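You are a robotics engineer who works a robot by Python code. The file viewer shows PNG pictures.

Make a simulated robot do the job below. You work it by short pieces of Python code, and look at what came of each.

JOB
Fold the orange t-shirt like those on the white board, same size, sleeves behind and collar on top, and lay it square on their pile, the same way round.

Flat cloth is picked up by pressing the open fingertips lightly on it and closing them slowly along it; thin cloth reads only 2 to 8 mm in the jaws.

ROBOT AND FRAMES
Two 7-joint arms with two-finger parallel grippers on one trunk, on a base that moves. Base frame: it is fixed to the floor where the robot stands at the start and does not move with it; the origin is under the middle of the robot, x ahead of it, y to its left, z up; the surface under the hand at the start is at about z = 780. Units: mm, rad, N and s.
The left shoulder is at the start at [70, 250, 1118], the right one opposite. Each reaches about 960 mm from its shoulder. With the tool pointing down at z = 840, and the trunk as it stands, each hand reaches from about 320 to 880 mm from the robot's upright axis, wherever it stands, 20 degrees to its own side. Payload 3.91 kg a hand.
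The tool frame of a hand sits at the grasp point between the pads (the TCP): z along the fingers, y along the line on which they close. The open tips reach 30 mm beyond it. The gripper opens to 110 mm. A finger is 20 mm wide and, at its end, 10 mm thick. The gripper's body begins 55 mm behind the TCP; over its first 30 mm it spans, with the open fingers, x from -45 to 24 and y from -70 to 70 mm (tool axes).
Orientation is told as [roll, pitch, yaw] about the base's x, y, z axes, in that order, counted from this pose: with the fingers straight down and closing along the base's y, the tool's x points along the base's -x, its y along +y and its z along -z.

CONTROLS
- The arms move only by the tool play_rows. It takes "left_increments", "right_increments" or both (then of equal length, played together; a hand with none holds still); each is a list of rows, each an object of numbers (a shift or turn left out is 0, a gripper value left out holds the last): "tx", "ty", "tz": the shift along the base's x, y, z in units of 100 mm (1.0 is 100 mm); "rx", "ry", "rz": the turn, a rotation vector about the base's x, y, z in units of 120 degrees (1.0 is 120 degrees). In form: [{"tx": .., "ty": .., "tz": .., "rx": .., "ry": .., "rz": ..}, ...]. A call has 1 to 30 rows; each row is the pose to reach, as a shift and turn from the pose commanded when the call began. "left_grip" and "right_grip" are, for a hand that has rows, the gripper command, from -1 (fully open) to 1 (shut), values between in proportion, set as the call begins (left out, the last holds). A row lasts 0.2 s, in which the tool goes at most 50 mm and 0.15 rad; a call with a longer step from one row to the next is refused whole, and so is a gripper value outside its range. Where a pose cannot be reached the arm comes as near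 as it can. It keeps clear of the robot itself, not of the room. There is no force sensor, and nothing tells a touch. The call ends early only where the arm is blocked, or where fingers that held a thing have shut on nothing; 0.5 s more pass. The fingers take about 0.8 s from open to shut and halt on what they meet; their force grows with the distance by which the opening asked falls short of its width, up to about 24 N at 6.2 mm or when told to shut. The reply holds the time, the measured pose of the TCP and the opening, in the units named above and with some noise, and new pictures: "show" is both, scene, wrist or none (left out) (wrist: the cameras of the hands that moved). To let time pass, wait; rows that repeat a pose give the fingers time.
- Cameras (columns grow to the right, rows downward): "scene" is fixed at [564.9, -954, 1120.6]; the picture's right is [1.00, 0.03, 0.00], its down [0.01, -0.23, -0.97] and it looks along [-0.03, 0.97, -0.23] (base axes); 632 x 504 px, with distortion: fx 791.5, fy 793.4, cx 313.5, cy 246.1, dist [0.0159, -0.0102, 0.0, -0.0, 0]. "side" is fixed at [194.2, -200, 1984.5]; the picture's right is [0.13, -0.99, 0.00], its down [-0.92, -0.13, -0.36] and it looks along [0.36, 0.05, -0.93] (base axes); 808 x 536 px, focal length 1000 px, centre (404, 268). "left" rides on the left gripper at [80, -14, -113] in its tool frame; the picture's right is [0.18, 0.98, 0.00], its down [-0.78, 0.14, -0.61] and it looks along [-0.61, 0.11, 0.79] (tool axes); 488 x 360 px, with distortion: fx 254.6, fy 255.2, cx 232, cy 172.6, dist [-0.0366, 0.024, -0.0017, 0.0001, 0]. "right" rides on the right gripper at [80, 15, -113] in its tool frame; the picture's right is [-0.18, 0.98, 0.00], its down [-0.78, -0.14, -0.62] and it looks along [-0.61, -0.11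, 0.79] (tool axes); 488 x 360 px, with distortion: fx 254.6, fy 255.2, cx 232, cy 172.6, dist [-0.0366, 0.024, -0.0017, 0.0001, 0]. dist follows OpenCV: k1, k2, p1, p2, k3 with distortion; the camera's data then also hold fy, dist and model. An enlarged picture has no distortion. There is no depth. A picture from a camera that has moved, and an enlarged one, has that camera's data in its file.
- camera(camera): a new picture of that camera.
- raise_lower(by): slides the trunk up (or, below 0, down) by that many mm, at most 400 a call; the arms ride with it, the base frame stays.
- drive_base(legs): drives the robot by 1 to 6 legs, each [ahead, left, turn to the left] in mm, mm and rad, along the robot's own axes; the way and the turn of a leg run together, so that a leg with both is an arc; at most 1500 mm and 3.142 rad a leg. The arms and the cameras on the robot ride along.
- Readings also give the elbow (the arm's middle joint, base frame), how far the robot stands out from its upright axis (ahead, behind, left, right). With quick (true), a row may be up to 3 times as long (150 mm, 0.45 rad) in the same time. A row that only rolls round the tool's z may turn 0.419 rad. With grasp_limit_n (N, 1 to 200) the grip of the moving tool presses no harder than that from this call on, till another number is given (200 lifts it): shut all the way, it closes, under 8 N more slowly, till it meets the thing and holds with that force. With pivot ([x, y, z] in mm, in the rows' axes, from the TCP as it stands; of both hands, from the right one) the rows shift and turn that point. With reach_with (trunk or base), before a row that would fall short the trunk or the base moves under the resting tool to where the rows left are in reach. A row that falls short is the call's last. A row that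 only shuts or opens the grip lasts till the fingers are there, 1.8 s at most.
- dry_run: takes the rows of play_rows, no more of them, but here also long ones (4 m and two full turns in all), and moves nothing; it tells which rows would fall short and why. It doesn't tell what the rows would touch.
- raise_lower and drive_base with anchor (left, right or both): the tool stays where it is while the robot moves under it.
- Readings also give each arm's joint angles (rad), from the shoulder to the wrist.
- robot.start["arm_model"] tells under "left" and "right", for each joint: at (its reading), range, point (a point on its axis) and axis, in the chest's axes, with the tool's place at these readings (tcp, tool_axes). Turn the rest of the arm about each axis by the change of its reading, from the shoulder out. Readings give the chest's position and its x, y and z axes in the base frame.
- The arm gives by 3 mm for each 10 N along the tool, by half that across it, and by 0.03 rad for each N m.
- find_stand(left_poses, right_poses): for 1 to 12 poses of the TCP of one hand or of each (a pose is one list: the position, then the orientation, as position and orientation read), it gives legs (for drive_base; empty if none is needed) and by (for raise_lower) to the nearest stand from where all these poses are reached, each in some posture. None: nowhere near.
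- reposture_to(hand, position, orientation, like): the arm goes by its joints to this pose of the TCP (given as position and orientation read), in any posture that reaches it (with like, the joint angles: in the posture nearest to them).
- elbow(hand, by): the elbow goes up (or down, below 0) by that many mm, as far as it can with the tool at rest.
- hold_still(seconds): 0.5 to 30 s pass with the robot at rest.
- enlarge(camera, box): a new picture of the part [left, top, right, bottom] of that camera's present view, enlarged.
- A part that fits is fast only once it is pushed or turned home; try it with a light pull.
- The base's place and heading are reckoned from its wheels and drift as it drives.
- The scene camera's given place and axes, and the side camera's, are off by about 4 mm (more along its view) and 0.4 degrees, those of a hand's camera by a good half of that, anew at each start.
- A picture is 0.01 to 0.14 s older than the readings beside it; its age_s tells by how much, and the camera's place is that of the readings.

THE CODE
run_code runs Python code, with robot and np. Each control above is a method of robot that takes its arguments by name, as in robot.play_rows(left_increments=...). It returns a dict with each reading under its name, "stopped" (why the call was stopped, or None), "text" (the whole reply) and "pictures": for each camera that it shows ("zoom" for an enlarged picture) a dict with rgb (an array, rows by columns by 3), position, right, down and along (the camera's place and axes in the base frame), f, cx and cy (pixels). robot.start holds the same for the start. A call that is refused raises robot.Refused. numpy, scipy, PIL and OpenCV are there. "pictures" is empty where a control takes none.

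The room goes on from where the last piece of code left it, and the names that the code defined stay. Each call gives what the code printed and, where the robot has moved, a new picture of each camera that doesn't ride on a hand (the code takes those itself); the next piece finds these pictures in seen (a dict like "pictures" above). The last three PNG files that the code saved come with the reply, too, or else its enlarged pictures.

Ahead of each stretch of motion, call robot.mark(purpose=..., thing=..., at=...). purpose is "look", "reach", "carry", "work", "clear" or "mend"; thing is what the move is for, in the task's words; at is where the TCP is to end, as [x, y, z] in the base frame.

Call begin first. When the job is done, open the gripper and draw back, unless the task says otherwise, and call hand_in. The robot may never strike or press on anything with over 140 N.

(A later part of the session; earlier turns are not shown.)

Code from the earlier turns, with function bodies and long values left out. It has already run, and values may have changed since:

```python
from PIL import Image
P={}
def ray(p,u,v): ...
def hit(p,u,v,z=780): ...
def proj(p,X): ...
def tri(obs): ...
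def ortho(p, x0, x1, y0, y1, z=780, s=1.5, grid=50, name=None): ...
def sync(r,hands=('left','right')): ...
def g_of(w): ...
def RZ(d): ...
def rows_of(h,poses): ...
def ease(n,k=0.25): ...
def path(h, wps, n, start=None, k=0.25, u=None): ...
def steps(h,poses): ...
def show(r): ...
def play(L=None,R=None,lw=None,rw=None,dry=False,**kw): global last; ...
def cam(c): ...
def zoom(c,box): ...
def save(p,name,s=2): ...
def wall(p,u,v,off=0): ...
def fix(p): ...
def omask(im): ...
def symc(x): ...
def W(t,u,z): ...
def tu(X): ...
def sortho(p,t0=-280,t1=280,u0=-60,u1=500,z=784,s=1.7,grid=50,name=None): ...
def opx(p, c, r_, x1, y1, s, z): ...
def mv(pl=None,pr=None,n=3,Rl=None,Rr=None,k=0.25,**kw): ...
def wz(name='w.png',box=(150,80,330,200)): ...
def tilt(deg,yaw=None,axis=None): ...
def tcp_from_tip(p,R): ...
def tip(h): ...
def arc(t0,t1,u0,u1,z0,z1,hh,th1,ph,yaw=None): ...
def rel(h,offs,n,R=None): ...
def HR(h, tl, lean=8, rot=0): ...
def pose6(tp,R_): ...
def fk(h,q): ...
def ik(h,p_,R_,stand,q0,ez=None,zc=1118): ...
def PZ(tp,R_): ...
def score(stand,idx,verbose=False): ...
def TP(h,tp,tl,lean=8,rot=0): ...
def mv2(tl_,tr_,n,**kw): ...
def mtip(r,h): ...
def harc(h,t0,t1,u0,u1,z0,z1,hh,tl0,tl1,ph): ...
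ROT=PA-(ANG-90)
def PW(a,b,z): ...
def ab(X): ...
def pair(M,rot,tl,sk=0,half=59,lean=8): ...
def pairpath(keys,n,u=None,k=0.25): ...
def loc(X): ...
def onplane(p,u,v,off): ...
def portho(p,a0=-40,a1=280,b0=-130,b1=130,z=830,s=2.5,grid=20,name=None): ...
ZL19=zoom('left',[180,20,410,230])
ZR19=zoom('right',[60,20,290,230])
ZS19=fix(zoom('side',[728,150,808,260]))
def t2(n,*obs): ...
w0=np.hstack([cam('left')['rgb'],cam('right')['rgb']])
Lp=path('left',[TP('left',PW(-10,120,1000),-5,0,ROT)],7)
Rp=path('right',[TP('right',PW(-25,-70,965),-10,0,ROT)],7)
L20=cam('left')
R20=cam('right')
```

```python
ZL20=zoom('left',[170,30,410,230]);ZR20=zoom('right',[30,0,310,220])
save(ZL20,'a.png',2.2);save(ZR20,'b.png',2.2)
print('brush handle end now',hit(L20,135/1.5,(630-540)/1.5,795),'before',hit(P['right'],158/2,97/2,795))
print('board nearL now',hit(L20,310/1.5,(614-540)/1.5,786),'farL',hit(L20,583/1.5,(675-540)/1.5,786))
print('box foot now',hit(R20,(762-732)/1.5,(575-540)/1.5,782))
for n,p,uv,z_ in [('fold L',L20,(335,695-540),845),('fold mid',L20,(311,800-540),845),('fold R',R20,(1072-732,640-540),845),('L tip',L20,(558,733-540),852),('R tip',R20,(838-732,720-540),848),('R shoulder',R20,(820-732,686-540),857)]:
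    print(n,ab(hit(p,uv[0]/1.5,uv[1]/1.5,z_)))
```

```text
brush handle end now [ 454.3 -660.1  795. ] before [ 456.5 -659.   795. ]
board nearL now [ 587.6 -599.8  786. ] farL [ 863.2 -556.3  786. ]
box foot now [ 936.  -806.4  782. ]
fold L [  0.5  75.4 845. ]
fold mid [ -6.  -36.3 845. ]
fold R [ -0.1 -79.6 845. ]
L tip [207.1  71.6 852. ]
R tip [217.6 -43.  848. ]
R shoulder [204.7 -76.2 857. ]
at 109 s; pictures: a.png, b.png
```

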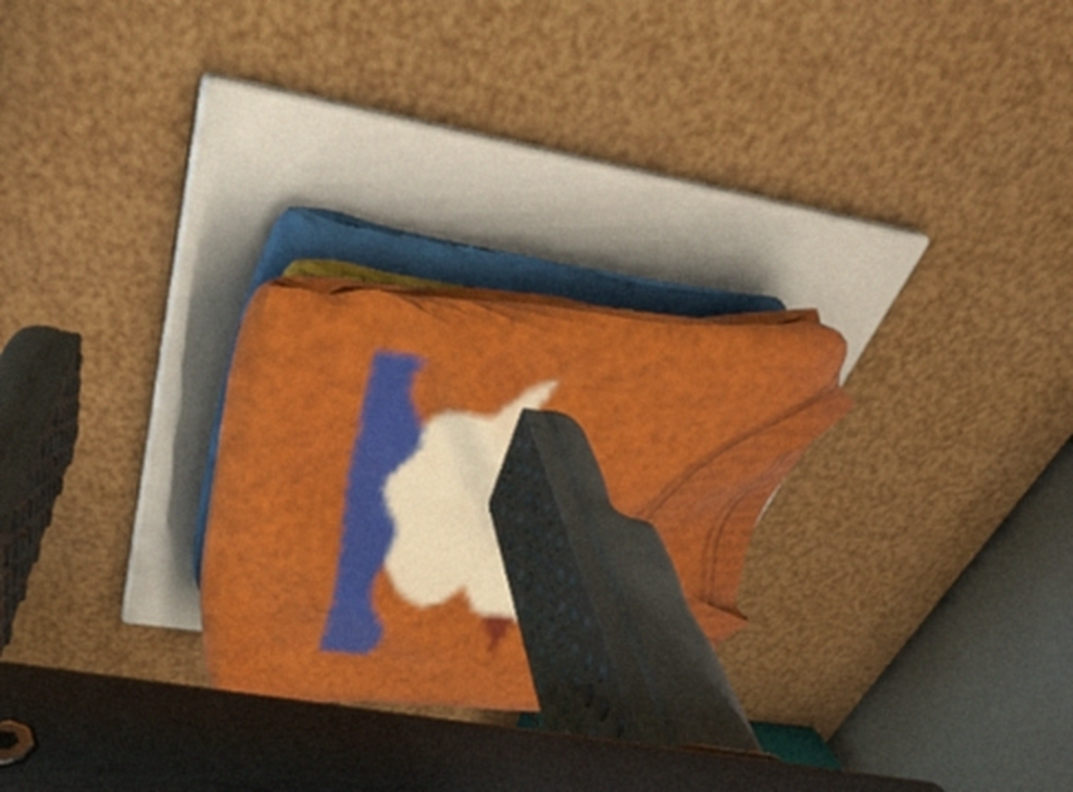

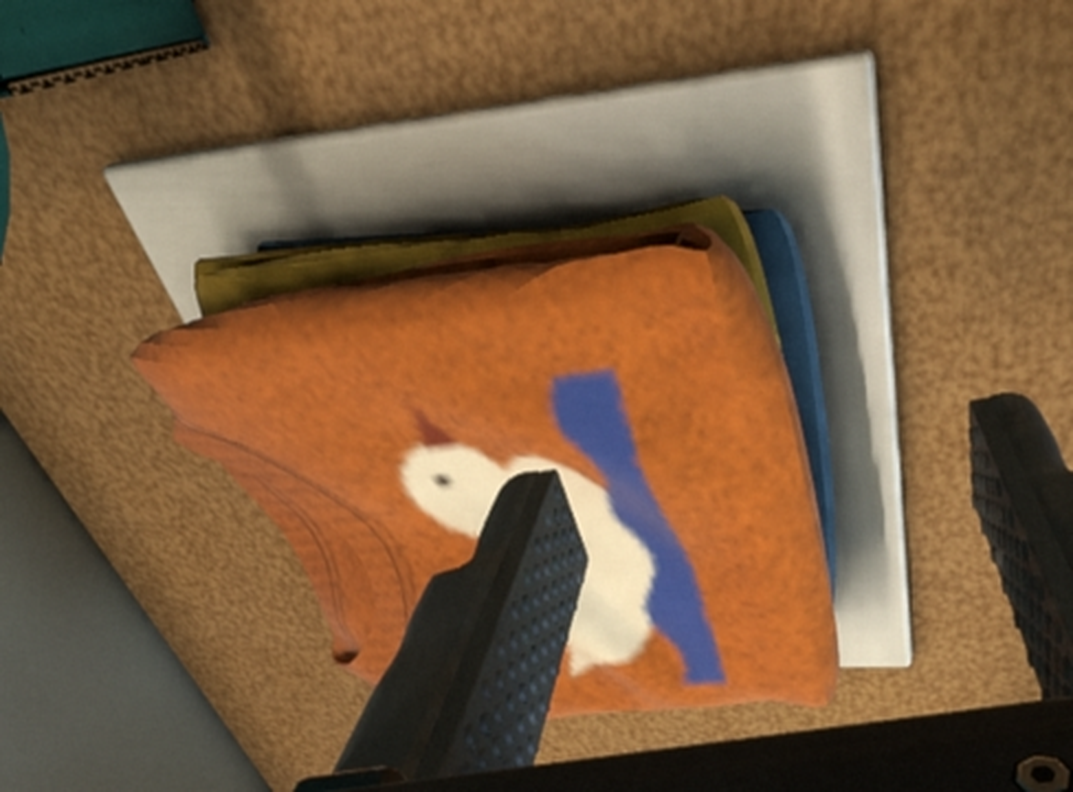

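```python
print('box front corner',hit(ZR20,208/2.2,45/2.2,782))
Lp=path('left',[TP('left',PW(-45,185,1015),0,0,ROT)],5)
Rp=path('right',[TP('right',PW(-80,-35,995),0,0,ROT)],5)
r=play(L=Lp,R=Rp,dry=True)
robot.mark(purpose='clear',thing='folded orange t-shirt on the pile',at=Lp[-1][0].tolist())
r=play(L=Lp,R=Rp,lw=110,rw=110)
L21=cam('left');R21=cam('right')
Image.fromarray(np.hstack([L21['rgb'],R21['rgb']])).resize((1464,540),Image.LANCZOS).save('w.png')
Image.fromarray(np.hstack([portho(L21,z=848),portho(R21,z=848)])).save('o.png')
```

```text
box front corner [ 846.8 -821.9  782. ]
{'left': (np.float64(18.4), 0.022), 'right': (np.float64(16.9), 0.043)}
every row is in reach
t 110.6 stopped None
  left [554.8, -540.5, 1044.9] [ -0.1  -0.1 -78.7] w 109.7 cmd [ 555.  -540.2 1045. ] elb [573.8, -174.0, 1170.0] q [1.695, -0.019, -1.388, 1.611, 1.702, -1.742, 0.316]
  right [564.4, -763.1, 1025.5] [  0.1   0.2 101.3] w 109.7 cmd [ 564.6 -762.7 1025. ] elb [288.9, -1008.0, 1168.0] q [1.937, 1.234, -1.712, 2.061, 1.768, -1.696, -0.974]
at 111 s; pictures: scene, side, w.png, o.png
```

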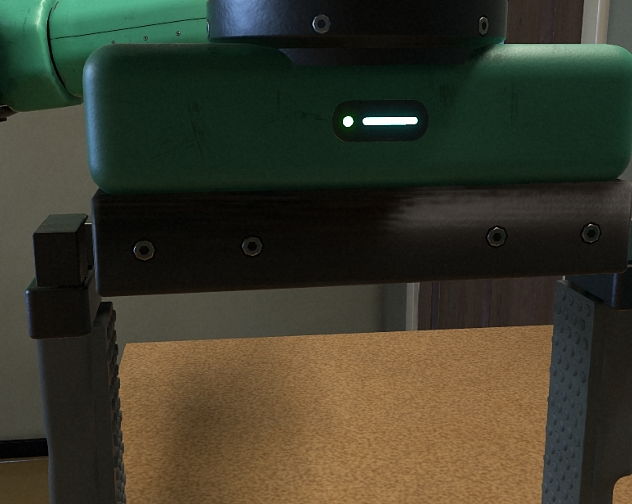

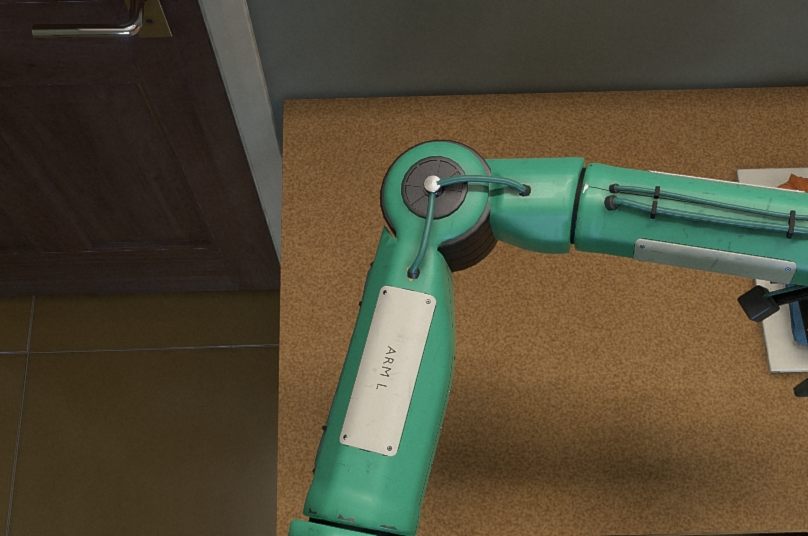

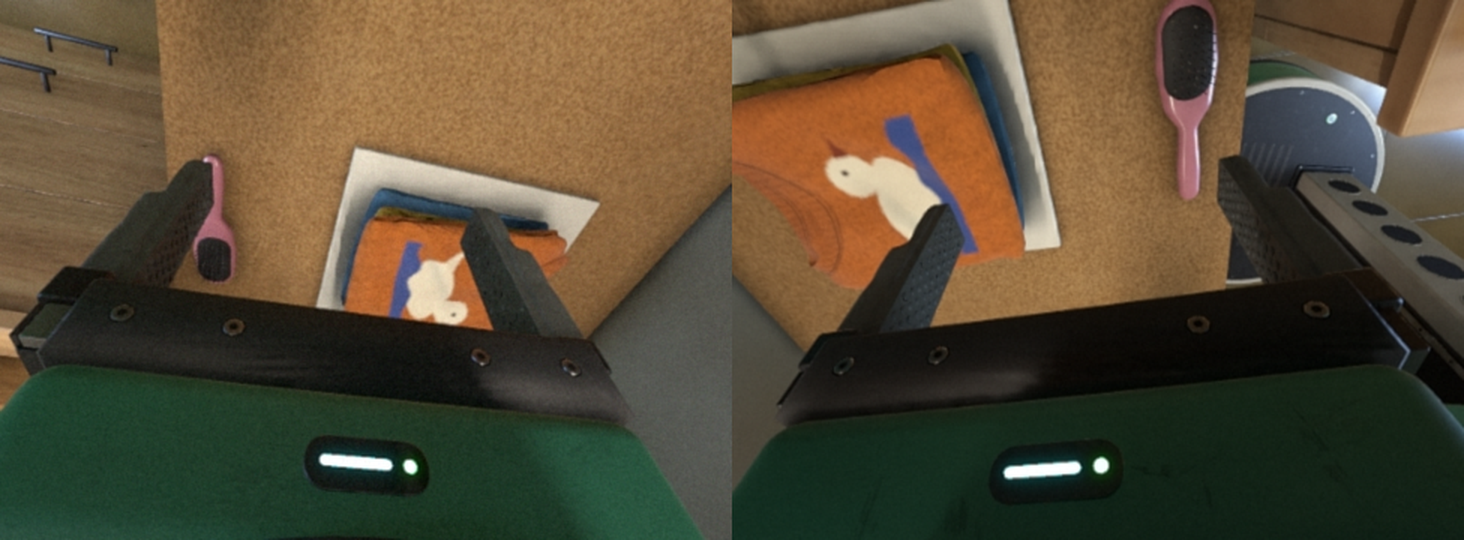

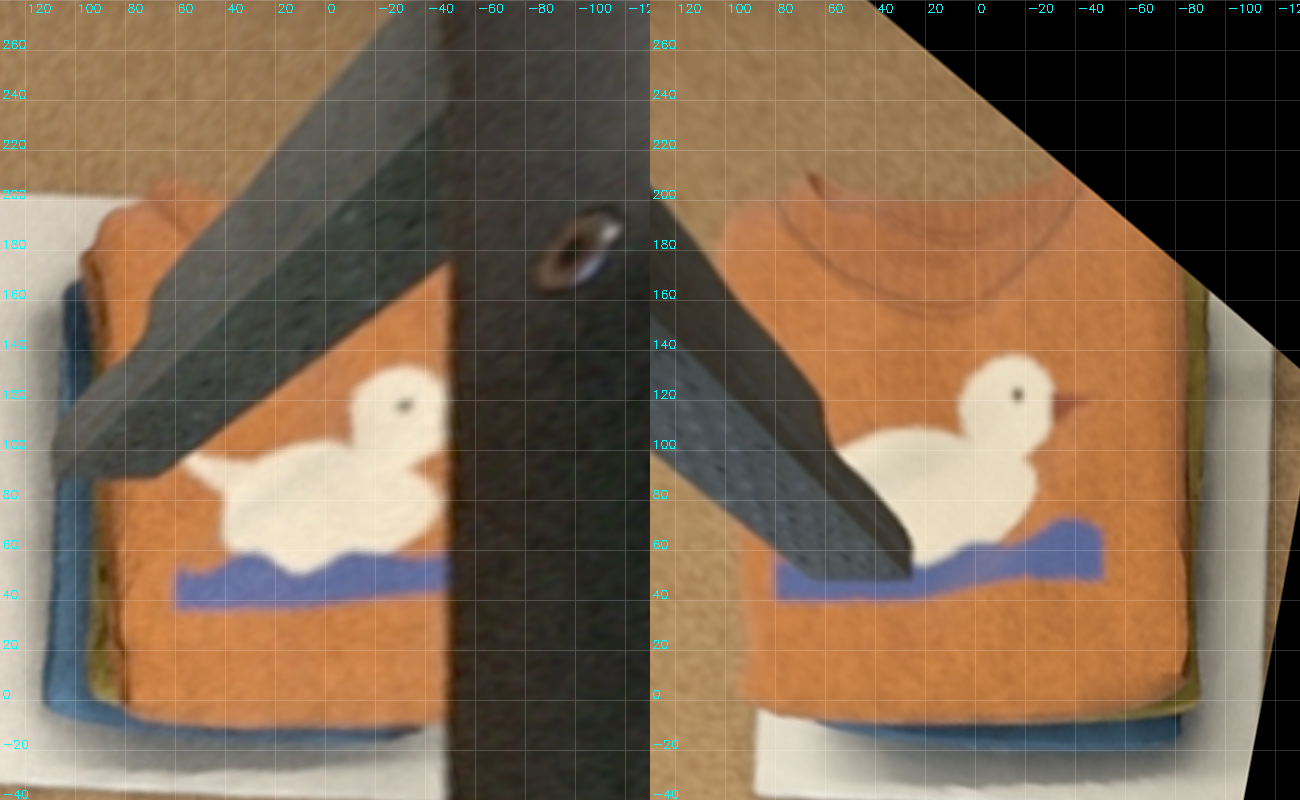

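Request:
hand_in()

```text
Handed in.
```

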